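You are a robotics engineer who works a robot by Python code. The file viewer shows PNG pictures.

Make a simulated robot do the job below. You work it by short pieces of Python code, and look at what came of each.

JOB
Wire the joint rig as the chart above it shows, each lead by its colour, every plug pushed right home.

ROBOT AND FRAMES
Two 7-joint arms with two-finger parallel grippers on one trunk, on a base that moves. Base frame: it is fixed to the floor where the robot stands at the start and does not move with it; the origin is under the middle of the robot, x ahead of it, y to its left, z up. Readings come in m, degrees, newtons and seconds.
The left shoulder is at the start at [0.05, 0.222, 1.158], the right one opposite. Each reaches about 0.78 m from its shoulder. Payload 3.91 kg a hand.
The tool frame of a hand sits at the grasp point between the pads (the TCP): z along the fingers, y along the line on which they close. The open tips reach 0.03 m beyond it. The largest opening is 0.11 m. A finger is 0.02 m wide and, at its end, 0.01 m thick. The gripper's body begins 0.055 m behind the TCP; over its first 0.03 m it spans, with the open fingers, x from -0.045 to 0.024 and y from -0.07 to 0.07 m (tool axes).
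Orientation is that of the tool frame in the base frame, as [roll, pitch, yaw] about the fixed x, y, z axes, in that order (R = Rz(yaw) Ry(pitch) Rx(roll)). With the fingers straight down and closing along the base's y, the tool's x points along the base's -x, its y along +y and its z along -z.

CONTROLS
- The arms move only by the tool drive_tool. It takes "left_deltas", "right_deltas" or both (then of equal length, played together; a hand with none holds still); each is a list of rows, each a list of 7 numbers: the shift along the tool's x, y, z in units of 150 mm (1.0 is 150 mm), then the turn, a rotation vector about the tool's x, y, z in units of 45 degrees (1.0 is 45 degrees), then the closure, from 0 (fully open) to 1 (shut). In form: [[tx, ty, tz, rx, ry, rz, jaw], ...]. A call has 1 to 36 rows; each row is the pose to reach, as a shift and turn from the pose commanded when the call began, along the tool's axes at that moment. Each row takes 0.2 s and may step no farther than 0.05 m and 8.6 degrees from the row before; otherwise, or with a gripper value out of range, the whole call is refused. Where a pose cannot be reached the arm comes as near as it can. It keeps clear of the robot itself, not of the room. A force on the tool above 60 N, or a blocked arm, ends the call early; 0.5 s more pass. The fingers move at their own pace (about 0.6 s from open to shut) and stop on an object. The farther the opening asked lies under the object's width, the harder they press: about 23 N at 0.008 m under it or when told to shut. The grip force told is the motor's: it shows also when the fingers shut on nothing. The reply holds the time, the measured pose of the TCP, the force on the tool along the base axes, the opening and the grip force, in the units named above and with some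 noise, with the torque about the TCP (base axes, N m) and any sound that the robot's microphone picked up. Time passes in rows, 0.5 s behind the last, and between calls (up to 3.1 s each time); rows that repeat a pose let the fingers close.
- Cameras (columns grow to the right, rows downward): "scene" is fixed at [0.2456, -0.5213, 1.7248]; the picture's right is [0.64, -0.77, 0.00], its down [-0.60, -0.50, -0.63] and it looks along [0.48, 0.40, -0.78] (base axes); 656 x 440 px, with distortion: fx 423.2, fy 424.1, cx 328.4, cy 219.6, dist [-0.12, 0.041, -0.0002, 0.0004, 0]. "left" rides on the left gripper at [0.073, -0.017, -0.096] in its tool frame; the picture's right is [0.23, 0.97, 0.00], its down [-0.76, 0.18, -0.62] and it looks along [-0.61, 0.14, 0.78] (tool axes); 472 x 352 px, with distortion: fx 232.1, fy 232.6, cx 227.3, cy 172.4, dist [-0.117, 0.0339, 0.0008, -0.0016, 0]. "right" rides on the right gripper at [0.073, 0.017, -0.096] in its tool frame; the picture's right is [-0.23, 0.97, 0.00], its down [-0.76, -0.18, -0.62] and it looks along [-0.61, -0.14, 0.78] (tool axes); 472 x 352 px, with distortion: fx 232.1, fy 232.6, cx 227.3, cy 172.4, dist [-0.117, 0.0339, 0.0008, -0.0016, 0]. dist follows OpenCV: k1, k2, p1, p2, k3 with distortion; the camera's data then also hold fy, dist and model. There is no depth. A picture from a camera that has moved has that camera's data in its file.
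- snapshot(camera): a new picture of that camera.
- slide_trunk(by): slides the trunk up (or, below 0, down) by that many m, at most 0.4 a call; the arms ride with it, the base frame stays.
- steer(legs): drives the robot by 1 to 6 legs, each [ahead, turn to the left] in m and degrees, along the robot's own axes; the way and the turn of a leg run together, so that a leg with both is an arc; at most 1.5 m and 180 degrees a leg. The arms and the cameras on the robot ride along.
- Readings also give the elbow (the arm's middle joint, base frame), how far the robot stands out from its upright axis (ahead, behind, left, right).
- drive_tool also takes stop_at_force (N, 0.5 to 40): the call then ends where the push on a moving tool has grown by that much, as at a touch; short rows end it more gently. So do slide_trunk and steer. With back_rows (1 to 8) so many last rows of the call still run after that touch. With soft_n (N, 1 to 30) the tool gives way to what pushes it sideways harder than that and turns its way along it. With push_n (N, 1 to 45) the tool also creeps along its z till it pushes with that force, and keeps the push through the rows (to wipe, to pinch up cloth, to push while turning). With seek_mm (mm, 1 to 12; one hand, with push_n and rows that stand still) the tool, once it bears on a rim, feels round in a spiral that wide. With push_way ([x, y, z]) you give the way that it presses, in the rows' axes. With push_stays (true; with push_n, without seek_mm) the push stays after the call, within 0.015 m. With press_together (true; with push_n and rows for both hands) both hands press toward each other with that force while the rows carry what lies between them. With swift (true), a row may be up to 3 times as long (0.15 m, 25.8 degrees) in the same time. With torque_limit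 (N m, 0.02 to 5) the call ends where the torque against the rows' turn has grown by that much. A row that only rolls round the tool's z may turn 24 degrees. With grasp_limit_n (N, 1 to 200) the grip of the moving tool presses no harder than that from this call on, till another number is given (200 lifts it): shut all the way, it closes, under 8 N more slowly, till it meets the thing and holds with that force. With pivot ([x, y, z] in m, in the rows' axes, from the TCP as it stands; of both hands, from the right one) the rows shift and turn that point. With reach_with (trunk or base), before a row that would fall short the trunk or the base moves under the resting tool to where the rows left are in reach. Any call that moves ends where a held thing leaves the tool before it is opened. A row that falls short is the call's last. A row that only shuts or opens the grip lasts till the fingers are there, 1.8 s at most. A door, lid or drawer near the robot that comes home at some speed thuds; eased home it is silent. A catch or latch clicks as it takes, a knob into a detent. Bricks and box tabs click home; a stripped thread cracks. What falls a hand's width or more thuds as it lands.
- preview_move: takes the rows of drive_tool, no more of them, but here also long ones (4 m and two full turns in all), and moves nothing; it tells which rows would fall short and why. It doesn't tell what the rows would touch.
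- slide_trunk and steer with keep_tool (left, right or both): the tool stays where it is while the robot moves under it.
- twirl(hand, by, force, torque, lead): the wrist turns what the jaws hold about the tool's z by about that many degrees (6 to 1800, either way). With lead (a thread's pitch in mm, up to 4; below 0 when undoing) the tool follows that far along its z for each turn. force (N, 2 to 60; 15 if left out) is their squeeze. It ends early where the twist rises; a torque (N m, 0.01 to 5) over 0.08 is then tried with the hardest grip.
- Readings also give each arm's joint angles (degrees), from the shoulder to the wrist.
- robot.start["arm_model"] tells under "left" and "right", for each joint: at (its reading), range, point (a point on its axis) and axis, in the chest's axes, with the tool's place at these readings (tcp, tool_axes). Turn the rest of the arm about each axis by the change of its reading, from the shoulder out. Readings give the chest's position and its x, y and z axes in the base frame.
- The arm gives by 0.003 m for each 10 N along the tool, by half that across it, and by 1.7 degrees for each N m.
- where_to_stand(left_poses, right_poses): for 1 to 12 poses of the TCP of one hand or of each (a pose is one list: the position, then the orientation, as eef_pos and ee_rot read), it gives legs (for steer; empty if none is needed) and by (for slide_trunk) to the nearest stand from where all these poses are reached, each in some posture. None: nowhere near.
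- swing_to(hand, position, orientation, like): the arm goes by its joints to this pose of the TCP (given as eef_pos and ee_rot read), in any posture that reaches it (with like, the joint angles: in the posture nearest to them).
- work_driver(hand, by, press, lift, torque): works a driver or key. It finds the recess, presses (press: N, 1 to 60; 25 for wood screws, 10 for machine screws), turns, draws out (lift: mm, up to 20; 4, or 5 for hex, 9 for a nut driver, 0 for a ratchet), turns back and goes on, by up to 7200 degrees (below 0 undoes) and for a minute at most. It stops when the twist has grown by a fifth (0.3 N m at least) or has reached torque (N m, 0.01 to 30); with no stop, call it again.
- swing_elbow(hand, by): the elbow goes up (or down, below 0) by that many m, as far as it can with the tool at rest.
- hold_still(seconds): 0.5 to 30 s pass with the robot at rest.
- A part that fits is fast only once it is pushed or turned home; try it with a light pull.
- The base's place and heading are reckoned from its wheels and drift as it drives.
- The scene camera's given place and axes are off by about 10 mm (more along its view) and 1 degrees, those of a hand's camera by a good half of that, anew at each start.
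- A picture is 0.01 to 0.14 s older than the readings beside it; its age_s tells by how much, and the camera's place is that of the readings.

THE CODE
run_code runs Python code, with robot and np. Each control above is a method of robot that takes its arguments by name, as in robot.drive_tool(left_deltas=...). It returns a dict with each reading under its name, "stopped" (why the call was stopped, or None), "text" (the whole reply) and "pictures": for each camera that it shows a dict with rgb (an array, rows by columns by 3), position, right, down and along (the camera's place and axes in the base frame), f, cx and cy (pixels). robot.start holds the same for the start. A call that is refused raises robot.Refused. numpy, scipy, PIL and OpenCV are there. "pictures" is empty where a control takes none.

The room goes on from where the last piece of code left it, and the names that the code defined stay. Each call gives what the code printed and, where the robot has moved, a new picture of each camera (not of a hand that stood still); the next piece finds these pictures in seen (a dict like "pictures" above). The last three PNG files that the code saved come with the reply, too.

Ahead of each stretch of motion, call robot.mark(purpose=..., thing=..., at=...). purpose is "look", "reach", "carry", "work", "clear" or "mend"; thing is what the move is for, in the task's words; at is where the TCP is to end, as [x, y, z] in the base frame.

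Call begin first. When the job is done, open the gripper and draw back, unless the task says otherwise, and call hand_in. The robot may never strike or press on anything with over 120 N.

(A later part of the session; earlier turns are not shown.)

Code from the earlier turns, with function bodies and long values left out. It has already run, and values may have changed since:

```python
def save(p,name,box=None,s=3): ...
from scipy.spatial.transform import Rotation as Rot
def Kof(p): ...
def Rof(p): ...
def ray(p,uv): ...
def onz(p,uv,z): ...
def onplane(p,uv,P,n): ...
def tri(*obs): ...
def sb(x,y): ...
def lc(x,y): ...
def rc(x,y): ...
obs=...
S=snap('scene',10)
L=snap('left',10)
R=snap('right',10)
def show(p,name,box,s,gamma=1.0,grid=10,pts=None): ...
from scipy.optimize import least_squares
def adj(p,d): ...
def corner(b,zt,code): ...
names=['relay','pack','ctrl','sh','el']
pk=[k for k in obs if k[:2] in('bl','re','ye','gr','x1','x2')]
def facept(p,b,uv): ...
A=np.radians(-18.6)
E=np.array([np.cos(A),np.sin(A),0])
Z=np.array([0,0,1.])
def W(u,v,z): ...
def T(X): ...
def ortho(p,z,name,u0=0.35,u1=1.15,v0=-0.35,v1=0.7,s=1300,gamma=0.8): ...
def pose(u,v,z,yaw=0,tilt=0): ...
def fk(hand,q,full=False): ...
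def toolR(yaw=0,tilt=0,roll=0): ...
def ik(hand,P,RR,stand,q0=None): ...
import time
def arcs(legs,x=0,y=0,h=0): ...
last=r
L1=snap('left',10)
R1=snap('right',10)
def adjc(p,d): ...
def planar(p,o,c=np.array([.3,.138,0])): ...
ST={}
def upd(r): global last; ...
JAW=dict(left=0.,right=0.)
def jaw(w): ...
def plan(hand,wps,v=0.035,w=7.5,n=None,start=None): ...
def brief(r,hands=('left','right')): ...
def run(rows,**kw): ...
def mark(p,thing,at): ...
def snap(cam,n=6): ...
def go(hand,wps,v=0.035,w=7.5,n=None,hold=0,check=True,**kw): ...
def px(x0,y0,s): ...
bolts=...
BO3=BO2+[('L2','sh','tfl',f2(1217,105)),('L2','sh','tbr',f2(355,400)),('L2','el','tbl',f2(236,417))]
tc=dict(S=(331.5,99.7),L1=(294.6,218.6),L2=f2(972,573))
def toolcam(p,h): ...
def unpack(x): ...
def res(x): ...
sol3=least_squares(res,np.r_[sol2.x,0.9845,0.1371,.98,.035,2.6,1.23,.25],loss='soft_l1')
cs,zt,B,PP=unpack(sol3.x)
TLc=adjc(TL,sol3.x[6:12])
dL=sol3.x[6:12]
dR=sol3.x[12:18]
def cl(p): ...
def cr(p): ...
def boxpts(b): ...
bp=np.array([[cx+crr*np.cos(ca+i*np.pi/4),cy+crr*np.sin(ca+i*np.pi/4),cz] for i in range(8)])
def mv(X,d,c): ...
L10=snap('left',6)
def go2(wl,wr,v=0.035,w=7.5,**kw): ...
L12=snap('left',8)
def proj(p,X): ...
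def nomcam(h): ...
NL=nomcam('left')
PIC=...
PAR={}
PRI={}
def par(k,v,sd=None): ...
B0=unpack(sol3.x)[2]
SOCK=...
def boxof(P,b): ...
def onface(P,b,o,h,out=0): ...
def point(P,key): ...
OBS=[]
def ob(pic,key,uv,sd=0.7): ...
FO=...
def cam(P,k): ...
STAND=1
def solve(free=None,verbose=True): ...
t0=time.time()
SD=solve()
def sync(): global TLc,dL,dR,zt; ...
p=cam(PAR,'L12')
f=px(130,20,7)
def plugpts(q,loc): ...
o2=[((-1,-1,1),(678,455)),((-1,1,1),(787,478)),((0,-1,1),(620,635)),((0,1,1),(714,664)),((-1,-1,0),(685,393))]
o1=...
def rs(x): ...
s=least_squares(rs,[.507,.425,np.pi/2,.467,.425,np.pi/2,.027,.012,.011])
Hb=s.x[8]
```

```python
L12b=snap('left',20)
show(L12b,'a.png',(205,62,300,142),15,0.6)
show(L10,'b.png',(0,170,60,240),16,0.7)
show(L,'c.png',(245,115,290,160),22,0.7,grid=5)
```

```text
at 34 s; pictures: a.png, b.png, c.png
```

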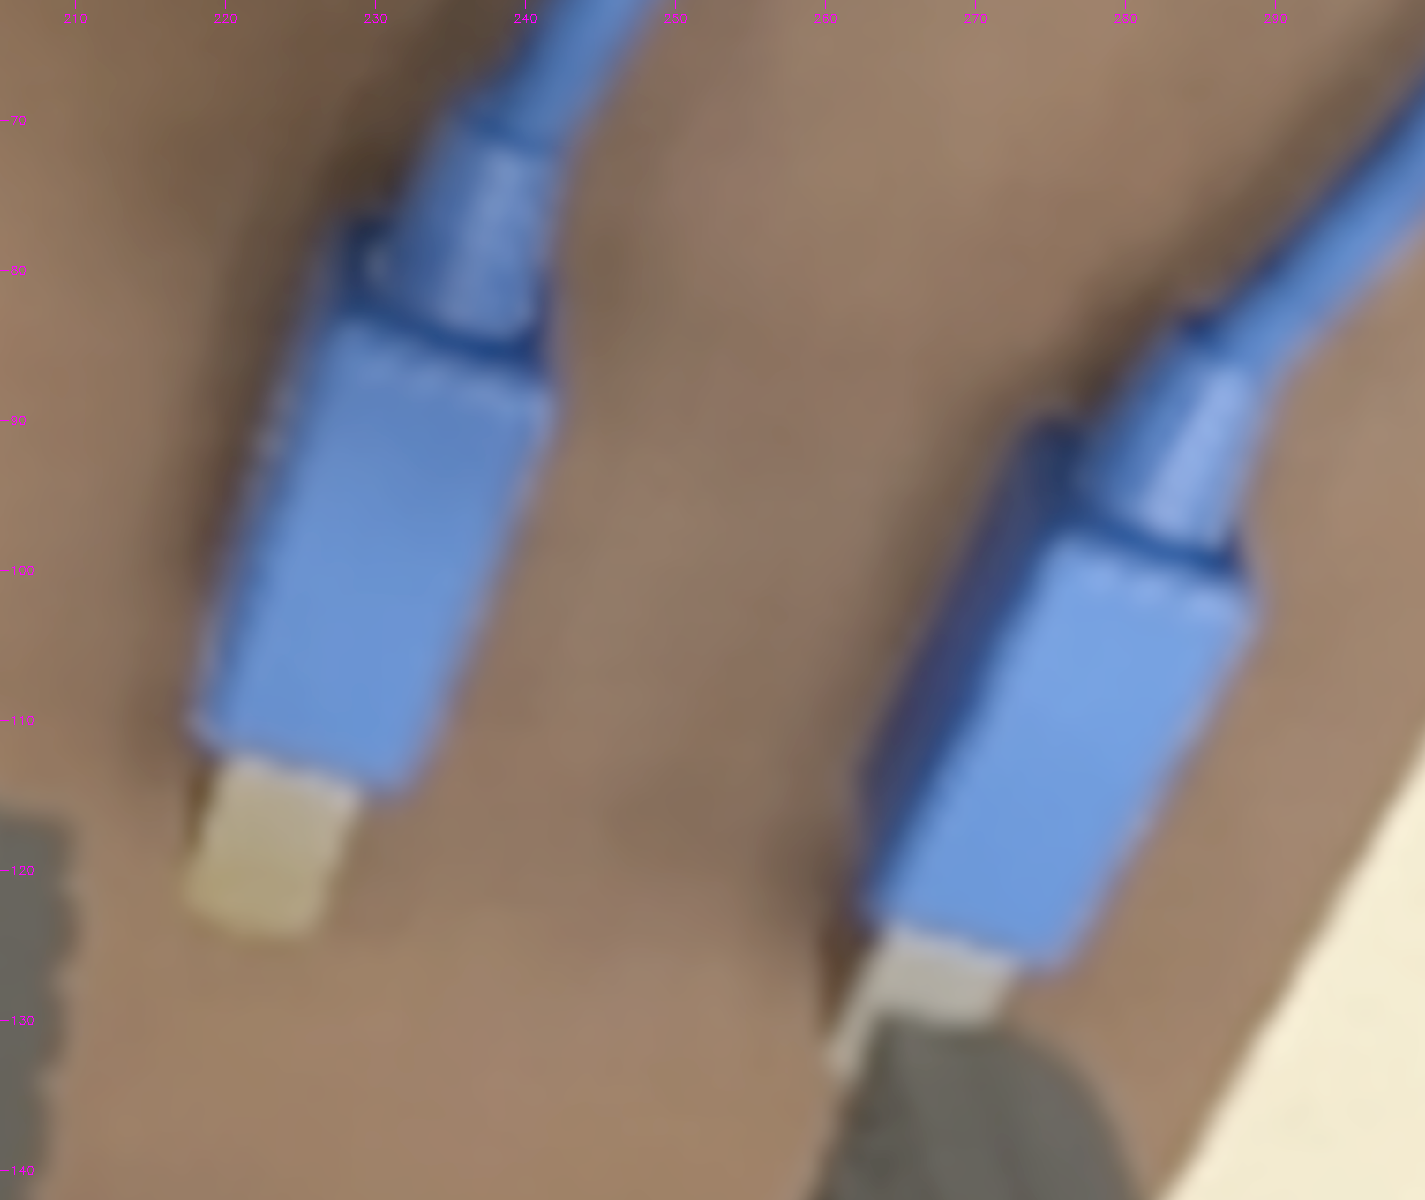

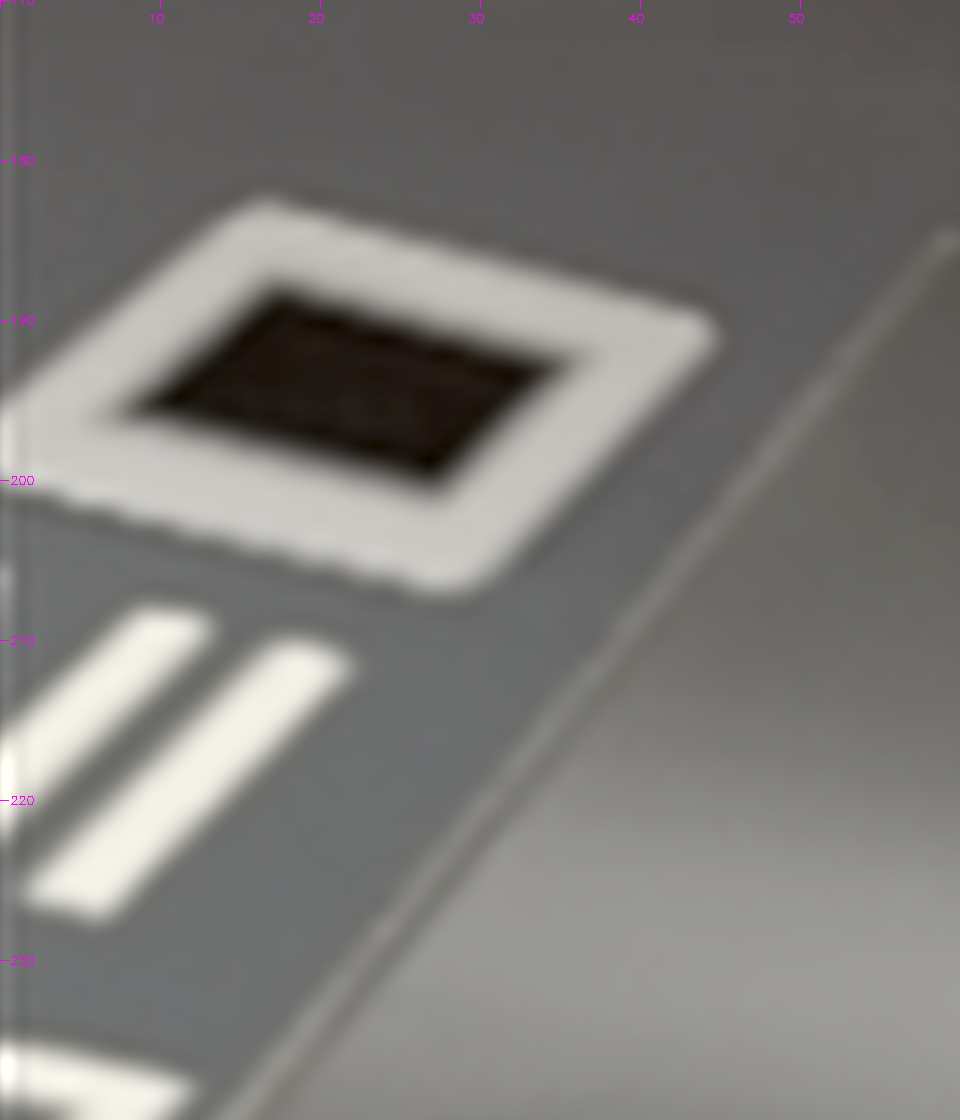

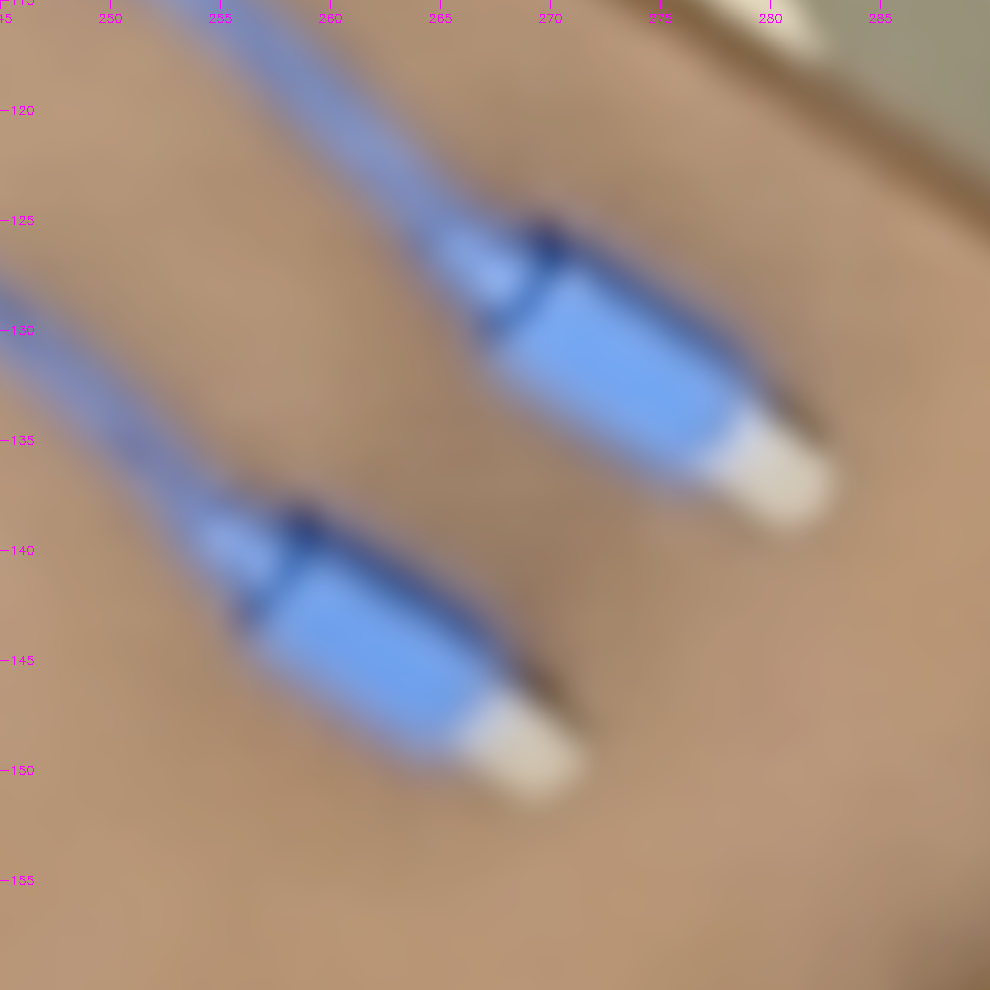

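```python
def run(rows,**kw):
    tg={}
    for h,x in rows.items():
        p0,R0=ST[h]['p'],ST[h]['R']; tg[h]=(p0+R0@np.array(x[-1][:3])*.15,R0@Rot.from_rotvec(np.radians(np.array(x[-1][3:6])*45)).as_matrix())
    for h in ST:
        if h not in tg: tg[h]=(ST[h]['p'],ST[h]['R'])
    r=upd(robot.drive_tool(**{h+'_deltas':x for h,x in rows.items()},**kw))
    for h,x in rows.items(): JAW[h]=x[-1][6]
    brief(r,tuple(rows))
    for h,(p,Rm) in tg.items():
        ST[h]['mp'],ST[h]['mR']=ST[h]['p'],ST[h]['R']
        if h in rows and (r['stopped'] or 'push_n' in kw or 'soft_n' in kw): continue
        if np.linalg.norm(p-ST[h]['p'])>0.008: print('   far from aim',h,T(ST[h]['p']-p)); continue
        g=0.4 if np.linalg.norm(r[h+'_wrist_force'])<2.5 else 0
        ST[h]['p']=p+g*(ST[h]['p']-p); ST[h]['R']=Rm@Rot.from_rotvec(g*Rot.from_matrix(Rm.T@ST[h]['R']).as_rotvec()).as_matrix()
    return r
def plugR(yaw,roll,tilt,pitch=0):
    # hand's orientation for a plug that points along yaw; the hand leans by roll about the plug's axis and by tilt toward the cable
    return (Rot.from_euler('z',np.degrees(A)+yaw,degrees=True)*Rot.from_euler('y',-pitch,degrees=True)*Rot.from_euler('x',roll,degrees=True)*Rot.from_euler('y',-tilt,degrees=True)*Rot.from_euler('xyz',[180,0,180],degrees=True)).as_matrix()
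def standnow():
    x,y,h=last['robot x, y, heading']; t=T([x,y,0]); return (t[0],t[1],h-np.degrees(A),last['chest position'][2])
print(standnow())
for pos,yaw in[((.6,.2,1.0),0),((.62,.2,.99),10),((.6,.22,.99),20),((.62,.18,.98),0)]:
    P_=W(*pos); print(pos,yaw)
    for h,ro,ti in(('left',-45,0),('right',45,10),('left',-45,10),('right',45,0)):
        Rm=plugR(yaw,ro,ti); print('  ',h,T(Rm[:,2]).round(2),*ik(h,P_-Rm[:,2]*.025,Rm,standnow(),ST[h]['q'] if h=='left' else [90,20,-100,100,-100,75,-100]))
Rm=plugR(0,0,10)
for v_ in(.15,.25): print(ik('right',W(.822,v_,zt+.045)-Rm[:,2]*.024,Rm,standnow(),[90,20,-100,100,-100,75,-100]))
```

```text
(np.float64(0.24233634791169195), np.float64(0.2270548710792688), np.float64(-0.8999999999999986), 1.1567)
(0.6, 0.2, 1.0) 0
   left [-0.   -0.71 -0.71] [  83.   43.  -83.  122.  -84.   50. -103.] 0.0 [0.53 0.63 1.13]
   right [ 0.17  0.7  -0.7 ] [ 85.  53. -86. 131. -93.  46. -98.] 0.0 [ 0.48 -0.23  1.14]
   left [ 0.17 -0.7  -0.7 ] [  97.   43.  -99.  130. -101.   39.  -82.] 0.0 [0.53 0.63 1.18]
   right [ 0.    0.71 -0.71] [  81.   51.  -81.  123.  -77.   53. -114.] 0.0 [ 0.49 -0.22  1.13]
(0.62, 0.2, 0.99) 10
   left [ 0.12 -0.7  -0.71] [ 90.  43. -93. 123. -93.  43. -88.] 0.0 [0.53 0.63 1.15]
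   right [ 0.05  0.72 -0.7 ] [  80.   50.  -82.  121.  -80.   50. -122.] 0.0 [ 0.49 -0.22  1.12]
   left [ 0.29 -0.66 -0.7 ] [ 103.   40. -107.  130. -116.   37.  -60.] 0.0 [0.53 0.62 1.2 ]
   right [-0.12  0.7  -0.71] [  76.   46.  -76.  112.  -69.   61. -132.] 0.0 [ 0.5  -0.2   1.11]
(0.6, 0.22, 0.99) 20
   left [ 0.24 -0.66 -0.71] [ 100.   46. -104.  134. -110.   39.  -61.] 0.0 [0.52 0.65 1.19]
   right [-0.07  0.71 -0.7 ] [  77.   45.  -78.  119.  -75.   55. -131.] 0.0 [ 0.5  -0.2   1.11]
   left [ 0.4  -0.59 -0.7 ] [ 103.   42. -107.  139. -130.   47.  -39.] 0.0 [0.53 0.63 1.2 ]
   right [-0.24  0.66 -0.71] [  75.   40.  -74.  109.  -67.   67. -138.] 0.0 [ 0.52 -0.18  1.1 ]
(0.62, 0.18, 0.98) 0
   left [-0.   -0.71 -0.71] [  81.   38.  -85.  116.  -86.   49. -105.] 0.0 [0.54 0.61 1.12]
   right [ 0.17  0.7  -0.7 ] [  83.   56.  -87.  127.  -90.   44. -108.] 0.0 [ 0.47 -0.23  1.13]
   left [ 0.17 -0.7  -0.7 ] [  96.   38. -102.  124. -104.   36.  -82.] 0.0 [0.54 0.61 1.18]
   right [ 0.    0.71 -0.71] [  78.   53.  -81.  119.  -74.   53. -123.] 0.0 [ 0.48 -0.22  1.12]
(array([  86.,   13.,  -99.,   62.,  -97.,   73., -130.]), 0.0, array([ 0.58, -0.05,  1.13]))
(array([  84.,   -6.,  -98.,   43.,  -96.,   74., -130.]), 0.0, array([0.58, 0.05, 1.12]))
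at 34 s; pictures: none, as the robot has not moved
```

```python
Rb=plugR(87.2,0,0)
gb=W(.5100,.4372,zt+.0322)
mark('reach','blue lead plug',gb)
go('left',[(gb+.022*Z,Rb,jaw(.026)),(gb,Rb,jaw(.026))],v=0.018)
L13=snap('left',10)
show(L13,'a.png',(170,50,310,210),8,0.7)
```

```text
t 36.0 stopped None
left uvz [0.5115 0.4365 0.8535] yaw 87.3 tilt -0.3 roll -0.3 F [ 1.2 -0.2 -0.8] M [-0.    0.01 -0.01] open 0.0256 grip 0.1 q [88.5, 62.9, -118.6, 139.0, -114.2, 71.0, -11.3]
  | left joints allow a turn about the tool's z of: [170.0, -190.0]
at 36 s; pictures: scene, left, a.png
```

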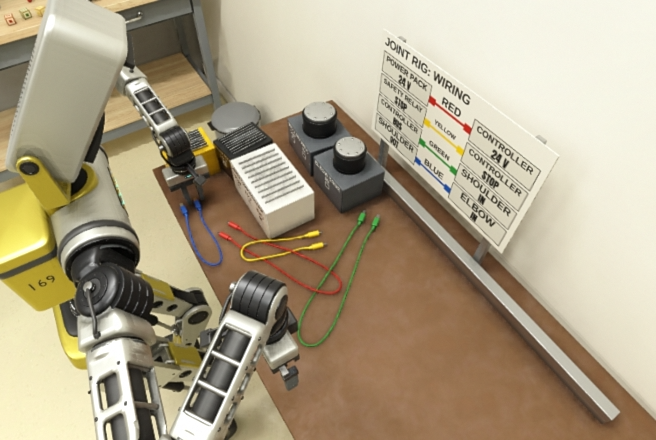

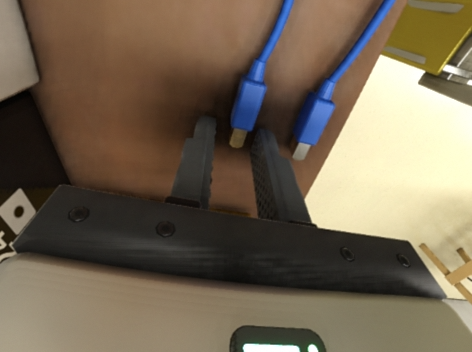

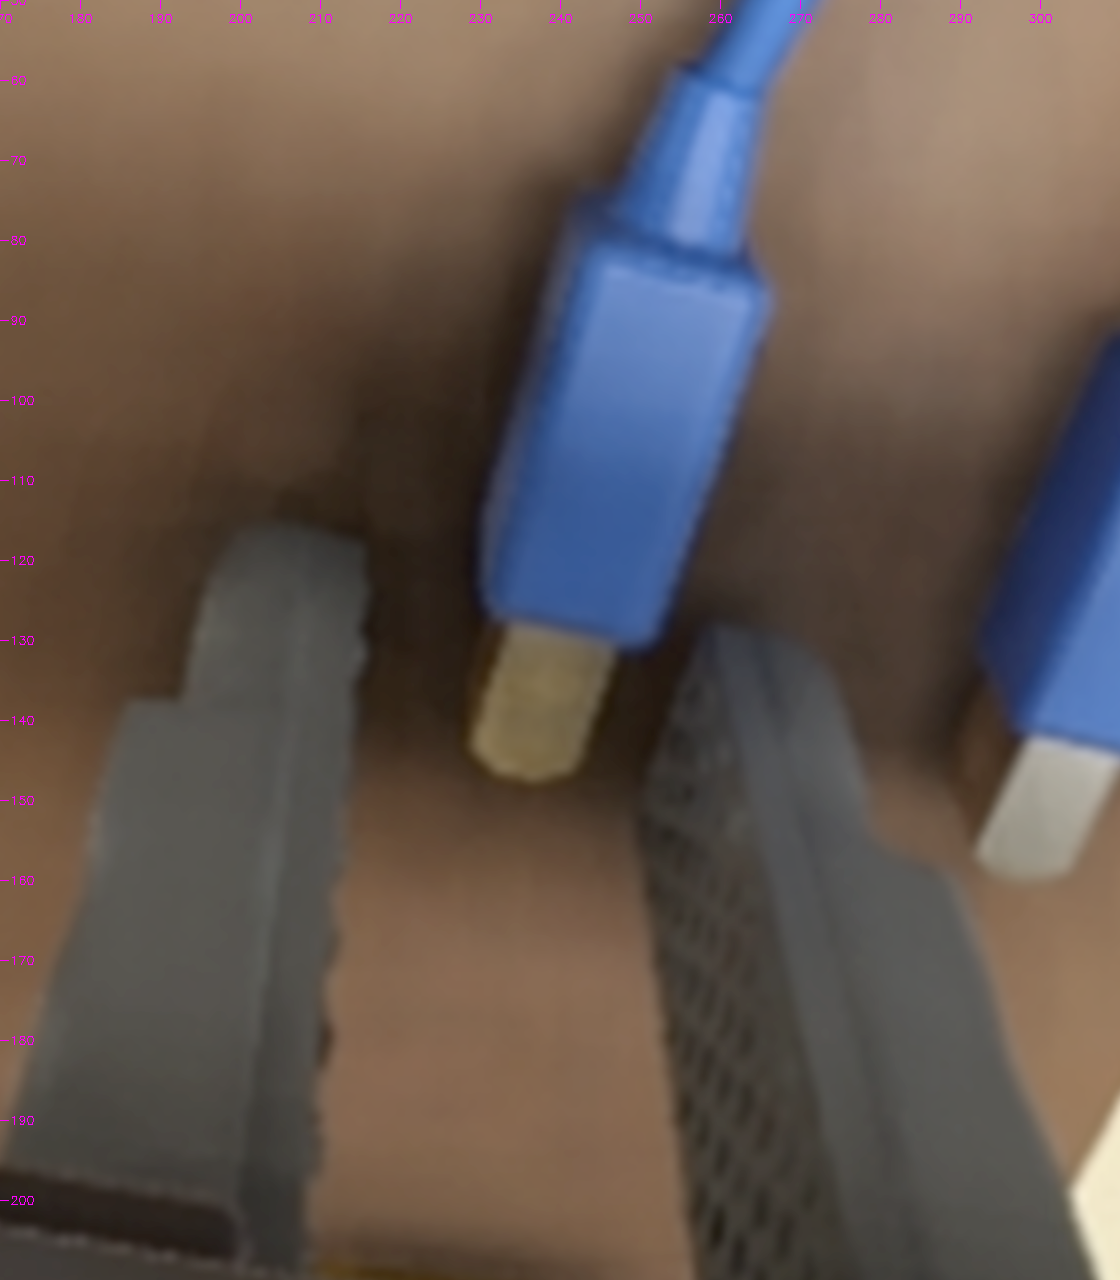

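```python
f=px(170,50,8); g=px(205,62,15); pa=cam(PAR,'L12'); pb=cl(L13)
for n,a,b in[('front-l',(190,730),(484,612)),('front-r',(405,803),(655,657)),('rear-r',(560,385),(776,280)),('rear-bot-l',(335,210),(570,185)),('tip',(250,935),(525,780)),('relief',(505,125),(725,80)),('b1 front-l',(860,915),(1015,730))]:
    X,e=tri((pa,g(*a)),(pb,f(*b)));print(n,T(X)-[0,0,zt],e)
def totool(h,X): return (np.atleast_2d(X)-ST[h]['p'])@ST[h]['R']
for n,uv,z in[('front-l',(484,612),.014),('front-r',(655,657),.014),('tip',(525,780),.013),('rear-r',(776,280),.014)]:
    print(n,onz(TLc,f(*uv),ST['left']['p'][2]-zt-z))
print('finger rear corners',onz(TLc,f(366,545),.0293),onz(TLc,f(705,622),.0293),onz(TLc,f(640,815),.0293))
```

```text
front-l [0.5168 0.4142 0.0252] [0.0, 0.0]
front-r [0.5056 0.4151 0.0258] [0.0004, 0.0004]
rear-r [0.5038 0.3922 0.0215] [0.0004, 0.0004]
rear-bot-l [0.5155 0.3921 0.0105] [0.0003, 0.0003]
tip [0.5117 0.4243 0.0275] [0.0005, 0.0005]
relief [0.5088 0.3833 0.0152] [0.0001, 0.0001]
b1 front-l [0.4796 0.4178 0.0221] [0.0008, 0.0008]
front-l [ 0.015  -0.005   0.0179]
front-r [0.0145 0.0075 0.0179]
tip [0.0018 0.0014 0.0189]
rear-r [0.0417 0.0069 0.0179]
finger rear corners [ 0.0125 -0.0133  0.0293] [0.0125 0.013  0.0293] [-0.0055  0.0134  0.0293]
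at 36 s; pictures: none, as the robot has not moved
```

```python
r=run({'left':[[0,0.001/.15,0,0,0,0,jaw(.012)],[0,0.001/.15,0,0,0,0,1.0],[0,0.001/.15,0,0,0,0,1.0]]})
L14=snap('left',10)
show(L14,'a.png',(170,50,310,210),8,0.7)
```

```text
t 37.2 stopped None
left uvz [0.5097 0.4363 0.8541] yaw 87.2 tilt -0.3 roll -0.2 F [ 0.4  0.3 -0.3] M [-0.02  0.03  0.02] open 0.007 grip 23.2 q [88.4, 62.9, -118.7, 139.3, -114.4, 71.1, -11.0]
  | left joints allow a turn about the tool's z of: [170.0, -190.0]
at 37 s; pictures: scene, left, a.png
```

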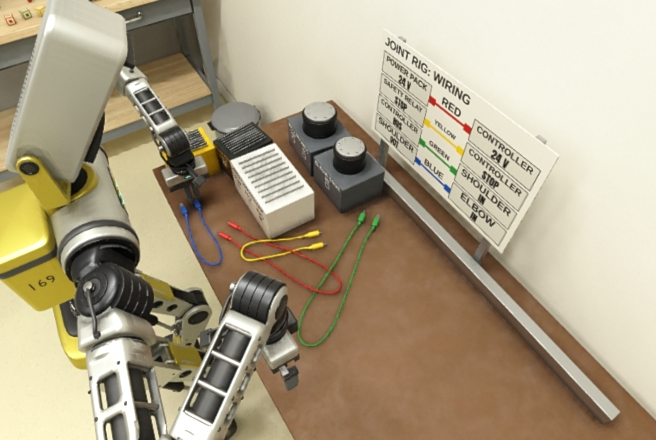

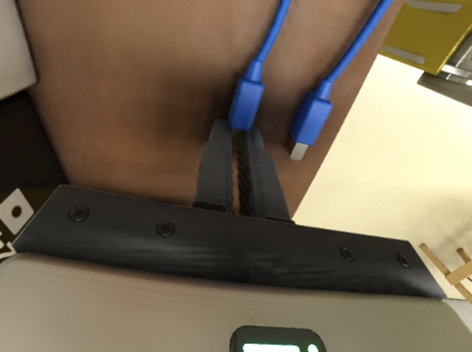

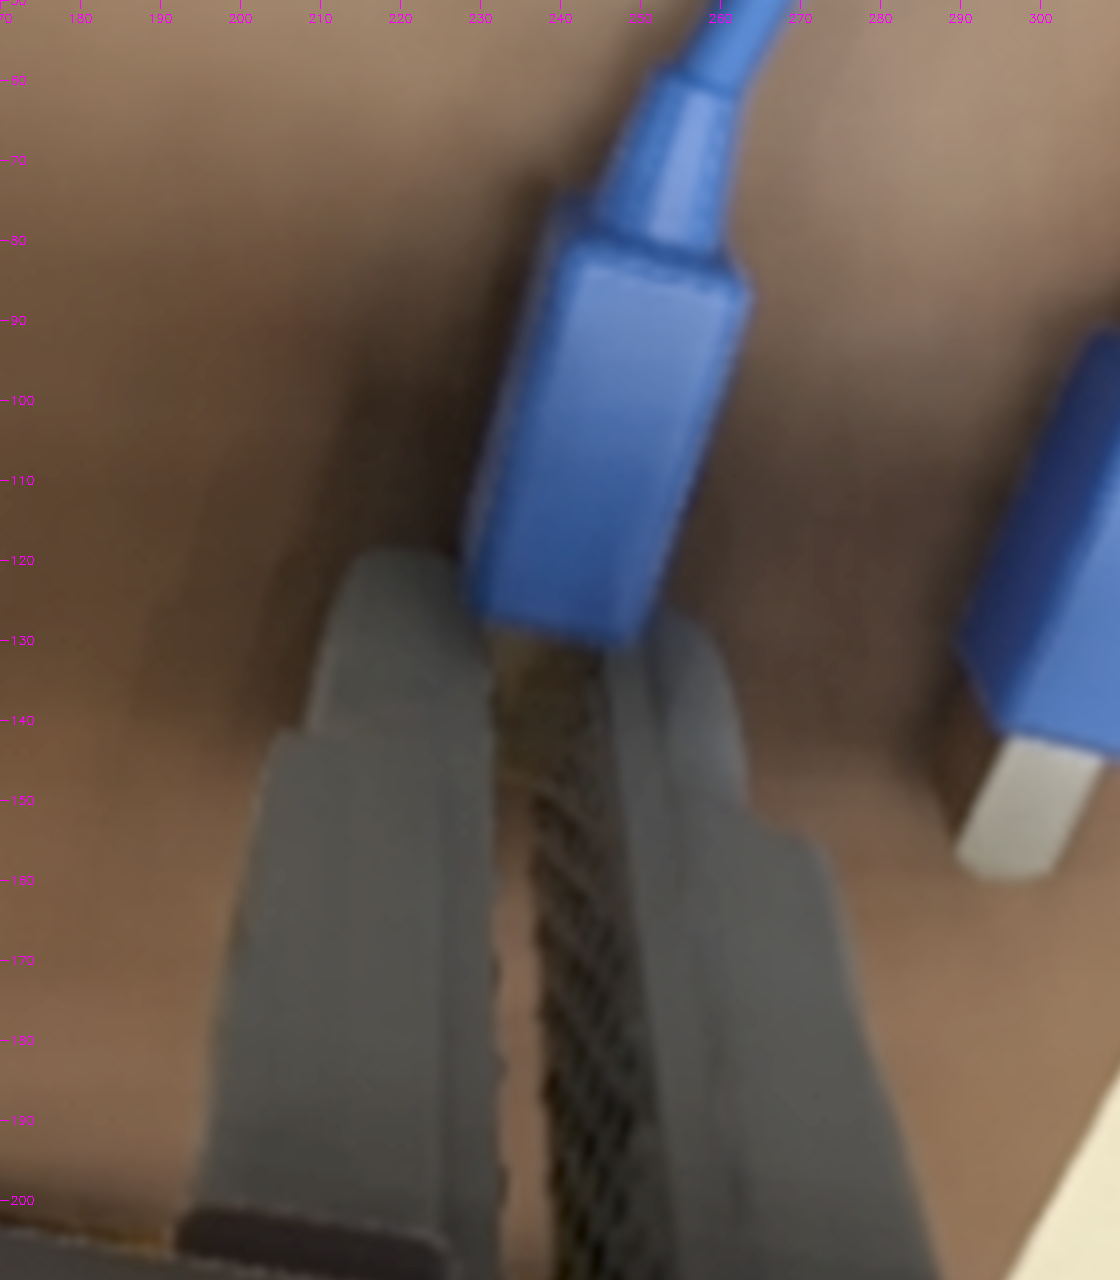

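```python
HP=W(.62,.17,.965)   # front of the plug's body, on its axis
RG=plugR(0,-45,0); pG=HP-RG@np.array([.0148,0,.0245])
RT=plugR(0,45,10); pT=HP-.013*E-RT@np.array([.002,0,.024])
mark('carry','blue lead plug',pG)
p_=ST['left']['p']
r=go2([(p_+W(0,-.012,.04),Rb),(W(.54,.33,.95),plugR(55,-15,0)),(pG,RG)],[(pT-RT[:,2]*.05,RT,jaw(.032))],v=0.03,w=7)
L15=snap('left',8);R15=snap('right',10)
show(L15,'a.png',(140,20,340,200),6,0.7);show(R15,'b.png',(130,20,330,200),6,0.7)
```

```text
PREVIEW left hand would fall short: row 4, 5 (row 4: joint 4 at its end (1 is at the shoulder); short by 0.021 m and 7.0 degrees; another posture of the arm reaches the last pose; with reach_with the robot looks for a place from which the rows are in reach)
Traceback (most recent call last):
  File "code41", line 7, in <module>
    r=go2([(p_+W(0,-.012,.04),Rb),(W(.54,.33,.95),plugR(55,-15,0)),(pG,RG)],[(pT-RT[:,2]*.05,RT,jaw(.032))],v=0.03,w=7)
  File "code32", line 6, in go2
    if not t.startswith('every row is in reach'): print('PREVIEW',t); raise RuntimeError('not in reach')
                                                                      ^^^^^^^^^^^^^^^^^^^^^^^^^^^^^^^^^^
RuntimeError: not in reach
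at 37 s; pictures: scene
```

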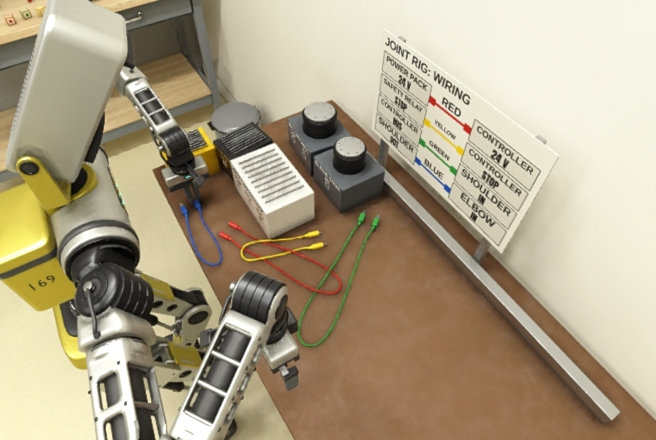

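```python
r=go2([(p_+W(0.003,-.012,.04),Rb),(W(.56,.33,.95),plugR(62,-3,0)),(W(.6,.23,.98),plugR(25,-22,0)),(pG,RG)],[(pT-RT[:,2]*.05,RT,jaw(.032))],v=0.03,w=7)
L15=snap('left',8);R15=snap('right',10)
show(L15,'a.png',(140,20,340,200),6,0.7);show(R15,'b.png',(130,20,330,200),6,0.7)
```

```text
t 41.7 stopped None
left uvz [0.6358 0.1864 0.9828] yaw 0.1 tilt 0.1 roll -45.2 F [ 0.5 -0.  -0.4] M [0.03 0.   0.02] open 0.007 grip 23.2 q [84.5, 35.2, -91.3, 111.2, -82.9, 43.7, -108.4]
right uvz [0.5949 0.1173 1.0187] yaw -6.8 tilt 6.8 roll 45.2 F [ 0.2  1.3 -0.5] M [-0.02  0.05  0.03] open 0.0321 grip 0.0 q [97.0, 66.6, -98.7, 131.6, -75.6, 42.1, -119.0]
  | left joints allow a turn about the tool's z of: [60.0, -360.0]
  | right joints allow a turn about the tool's z of: [310.0, -50.0]
at 42 s; pictures: scene, right, left, a.png, b.png
```

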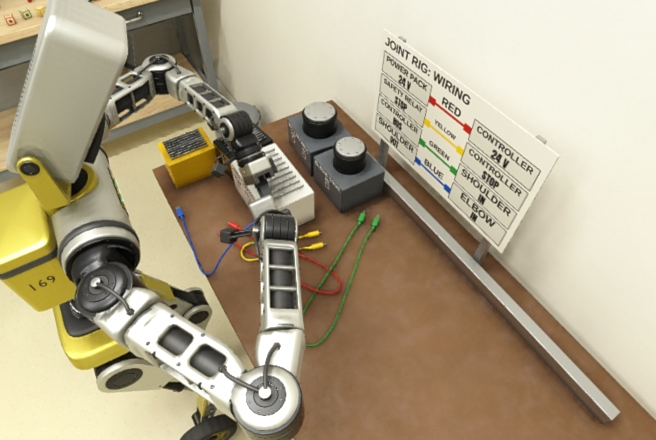

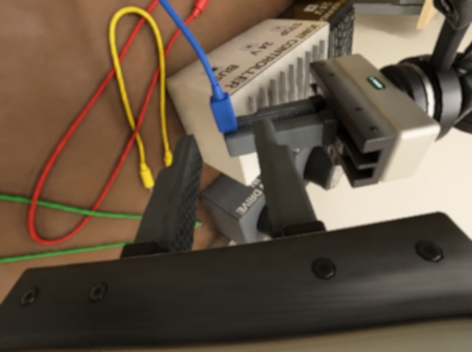

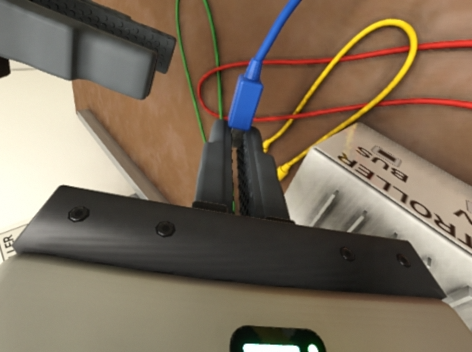

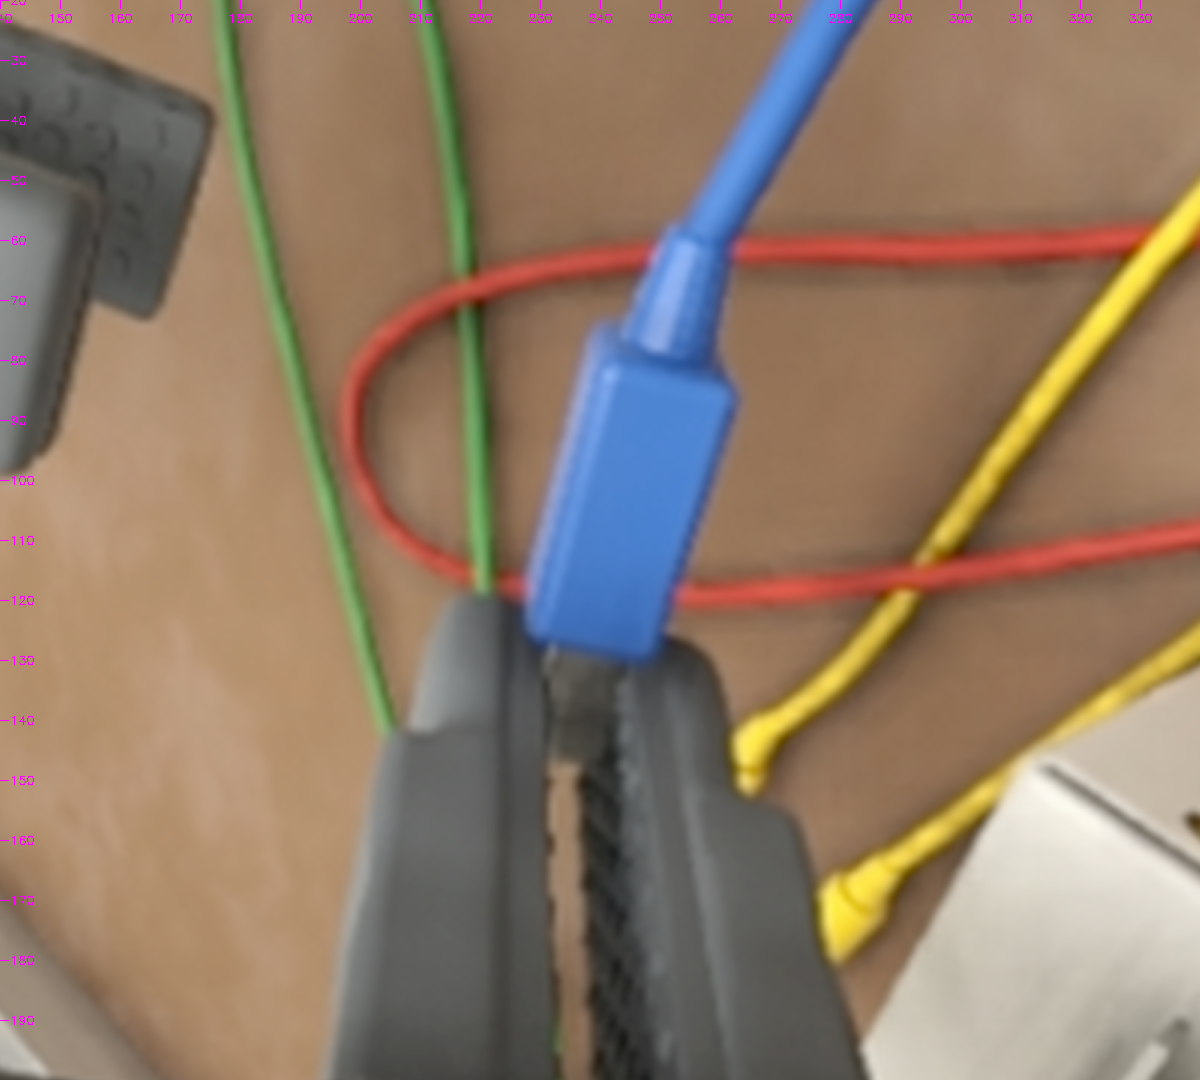

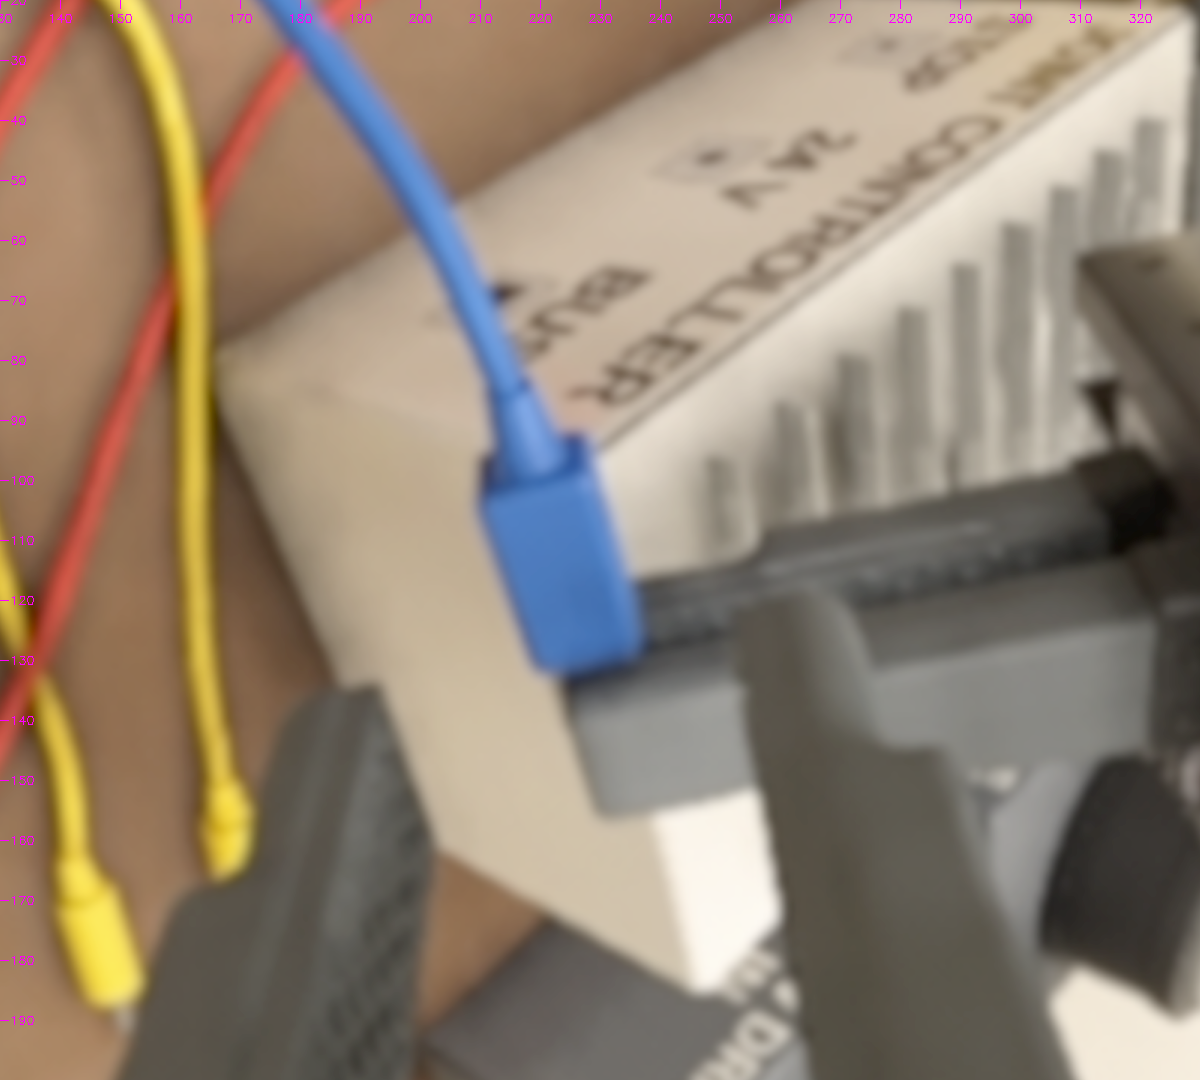

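```python
NR=nomcam('right')
PIC['R15']=(R15,'R',1);PIC['L15']=(L15,'L',1);PIC['L13']=(L13,'L',1)
f=px(130,20,6)
ob('R15',('s','ctrl','V24'),f(712,157),.5);ob('R15',('s','ctrl','STOP'),f(886,46),.6)
for b,c,uv in[('ctrl','bfr',(213,355)),('ctrl','tbr',(700,997)),('el','bfr',(418,1032))]: ob('R15',('c',b,c),f(*uv),1.5)
FOR=[((1,1),.055,(323.3,108)),((-1,1),.055,(322.8,138.3)),((1,-1),.055,(132.3,148.3)),((-1,-1),.055,(145.3,171.3)),((1,-1),.016,f(380,685)),((-1,-1),.016,f(438,850)),((1,1),.016,f(735,608))]
print(proj(adjc(NR,PAR['mR']),[[.003+sx*.009,sy*y,.0293] for (sx,sy),y,uv in FOR])-np.array([o[2] for o in FOR]))
print(proj(NR,[[.003+sx*.009,sy*y,.0293] for (sx,sy),y,uv in FOR])-np.array([o[2] for o in FOR]))
def tow(h,X): return np.atleast_2d(X)@ST[h]['R'].T+ST[h]['p']
fp=tow('right',[[.003+sx*.009,sy*.016,.0293] for sx in(1,-1) for sy in(1,-1)])
print(proj(cl(L15),fp))
show(L15,'a.png',(100,0,472,240),4,0.7,pts=np.vstack([proj(cl(L15),fp),proj(cl(L15),[point(PAR,('s','ctrl','BUS')),point(PAR,('c','ctrl','tfr')),point(PAR,('c','ctrl','bfr'))])]))
```

```text
[[-1.9487 -7.6435]
 [-1.6202 -8.1825]
 [-3.5879 -7.0354]
 [-3.2919 -6.1097]
 [-1.7884 -7.2198]
 [-1.9971 -8.4246]
 [-4.0204 -6.5429]]
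[[-7.5038 -2.5857]
 [-6.7291 -5.89  ]
 [ 6.6741 -5.5088]
 [ 5.4072 -6.4325]
 [ 3.8199 -4.441 ]
 [ 2.5433 -7.8859]
 [-3.2088 -2.6751]]
[[161.7172  55.3051]
 [175.8723  42.7664]
 [152.0747  92.9593]
 [167.0076  73.7057]]
at 42 s; pictures: a.png
```

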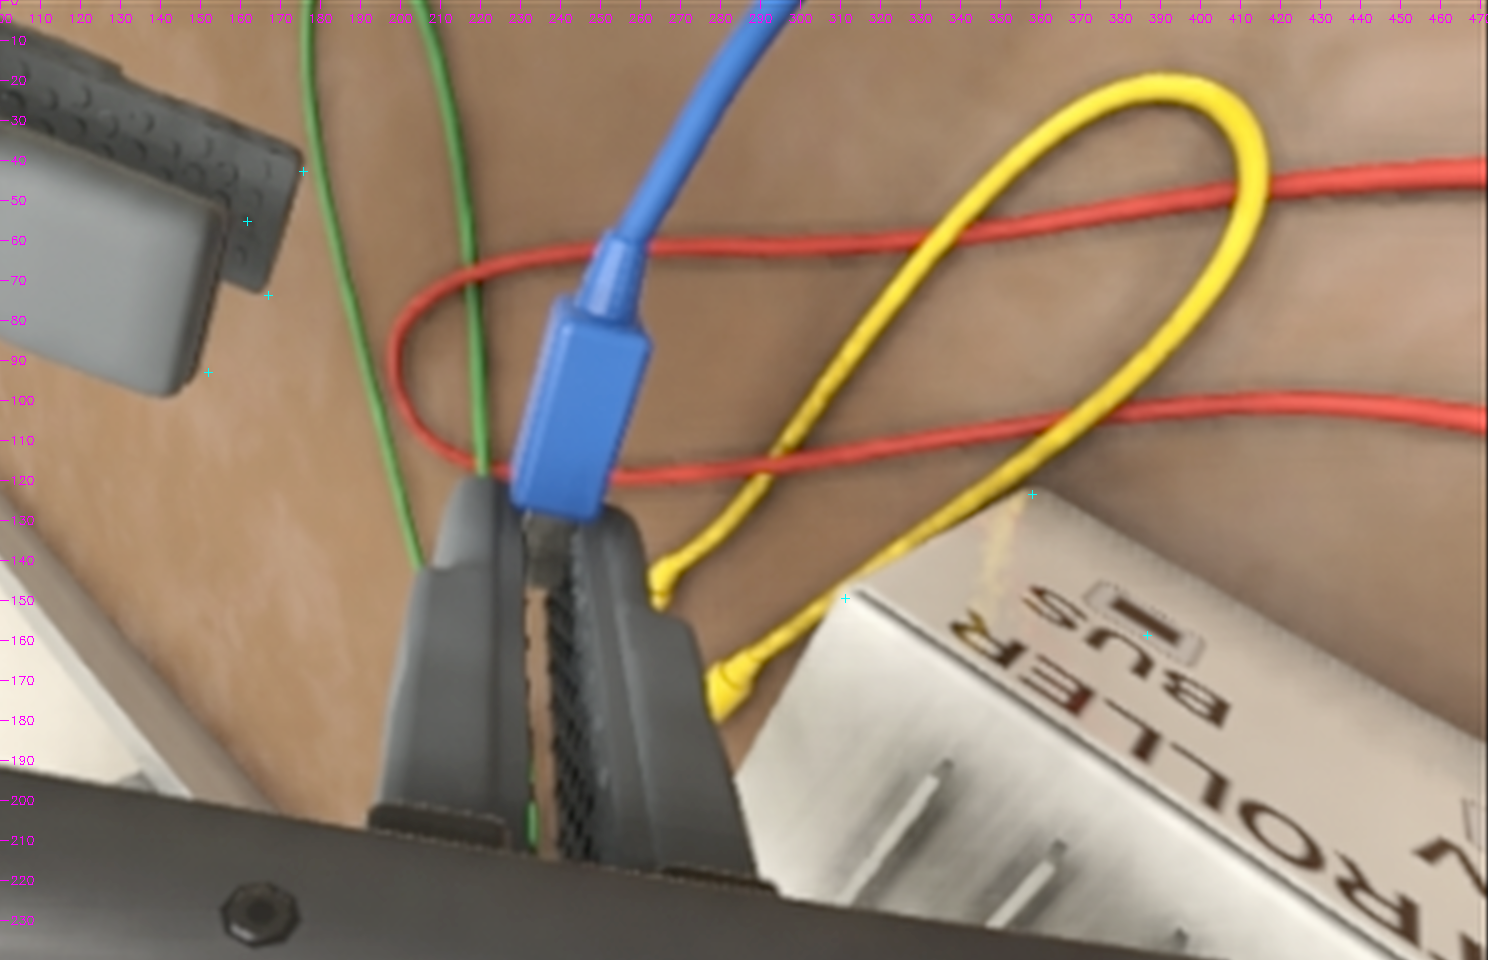

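```python
g=px(100,0,4)
ob('L15',('s','ctrl','BUS'),g(1145,622),.5);ob('L15',('c','ctrl','bfr'),g(1032,487),2);ob('L15',('c','ctrl','tfr'),g(845,585),3)
import inspect
def solve(free=None,verbose=True):
    for k,(p,m,st) in PIC.items():
        if m!='S' and 'n_'+k not in PAR: par('n_'+k,np.zeros(6),[.0006]*3+[.003]*3)
    keys=[k for k in PAR if free is None or free(k)]; ix=np.cumsum([0]+[len(PAR[k]) for k in keys])
    byp={}
    for o in OBS: byp.setdefault(o[0],[]).append(o)
    def un(x): P=dict(PAR); P.update({k:x[ix[i]:ix[i+1]] for i,k in enumerate(keys)}); return P
    def rs(x):
        P=un(x); r=[]
        for k,os_ in byp.items():
            r.append(((proj(cam(P,k),[point(P,o[1]) for o in os_])-np.array([o[2] for o in os_]))/np.array([o[3] for o in os_])[:,None]).ravel())
        a,z,x0=P['fing']
        for N_,m,F in((NL,'mL',FO),(NR,'mR',FOR)):
            r.append(((proj(adjc(N_,P[m]),[[x0+sx*a,sy*y,z] for (sx,sy),y,uv in F])-np.array([o[2] for o in F]))/1.2).ravel())
        r+=[(P[k]-m)/sd for k,(m,sd) in PRI.items()]
        return np.concatenate(r)
    s=least_squares(rs,np.concatenate([PAR[k] for k in keys]),loss='soft_l1',x_scale='jac',max_nfev=15); PAR.update(un(s.x))
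    sd=np.sqrt(np.diag(np.linalg.pinv(s.jac.T@s.jac))); SD={k:sd[ix[i]:ix[i+1]] for i,k in enumerate(keys)}
    if verbose:
        print('rms',np.sqrt(np.mean(s.fun**2)))
        for o in OBS:
            e=proj(cam(PAR,o[0]),point(PAR,o[1]))[0]-o[2]
            if np.abs(e).max()>2.5*o[3]: print('  out',o[0],o[1],e.round(1))
    sync(); return SD
def sync():
    global zt,dL,dR,TLc,TRc
    zt=PAR['zt'][0]; dL=PAR['mL']; dR=PAR['mR']; TLc=adjc(NL,dL); TRc=adjc(NR,dR)
PRI['fing']=(np.array([.009,.03,0]),np.array([.002,.0015,.003]))
PRI['mR']=(np.zeros(6),np.array([.004,.004,.008,.007,.007,.007]))
gl=px(140,20,6)
par('pt_rel1',HP-.037*E);ob('L15',('p','rel1'),gl(697,236),.7);ob('R15',('p','rel1'),f(511,390),.7)
SD=solve()
for k in('mL','mR','zt','fing','hs','n_R15','n_L15'): print(k,PAR[k],SD[k])
print('relief end',T(PAR['pt_rel1']),totool('left',PAR['pt_rel1']))
def bodypts(h,x0,z0,Lb=.026,a=.006,b=.0075): return tow(h,[[x0+i*Lb,j*a,z0+k*b] for i in(0,1) for j in(-1,1) for k in(-1,1)])
bb=bodypts('left',.0148,.0245)
show(L15,'a.png',(200,40,290,160),9,0.7,pts=proj(cam(PAR,'L15'),bb));show(R15,'b.png',(180,60,270,180),9,0.7,pts=proj(cam(PAR,'R15'),bb))
```

```text
rms 0.4513156924646475
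mL [-0.0036  0.0009 -0.0019 -0.0028  0.0037 -0.0055] [0.0007 0.0012 0.0009 0.0032 0.0033 0.0026]
mR [-0.0002 -0.0046  0.0099 -0.006   0.0026  0.0011] [0.0006 0.0013 0.0013 0.0032 0.0034 0.0029]
zt [0.8226] [0.0015]
fing [0.0093 0.0281 0.0028] [0.0003 0.0012 0.001 ]
hs [0.0453] [0.0009]
n_R15 [ 0.      0.0001 -0.     -0.001   0.0006 -0.0009] [0.0006 0.0006 0.0006 0.0024 0.0026 0.0029]
n_L15 [ 0.      0.0003  0.     -0.001   0.0001  0.0007] [0.0006 0.0006 0.0006 0.003  0.0028 0.003 ]
relief end [0.5851 0.1686 0.9638] [[0.0501 0.0003 0.0262]]
at 42 s; pictures: a.png, b.png
```

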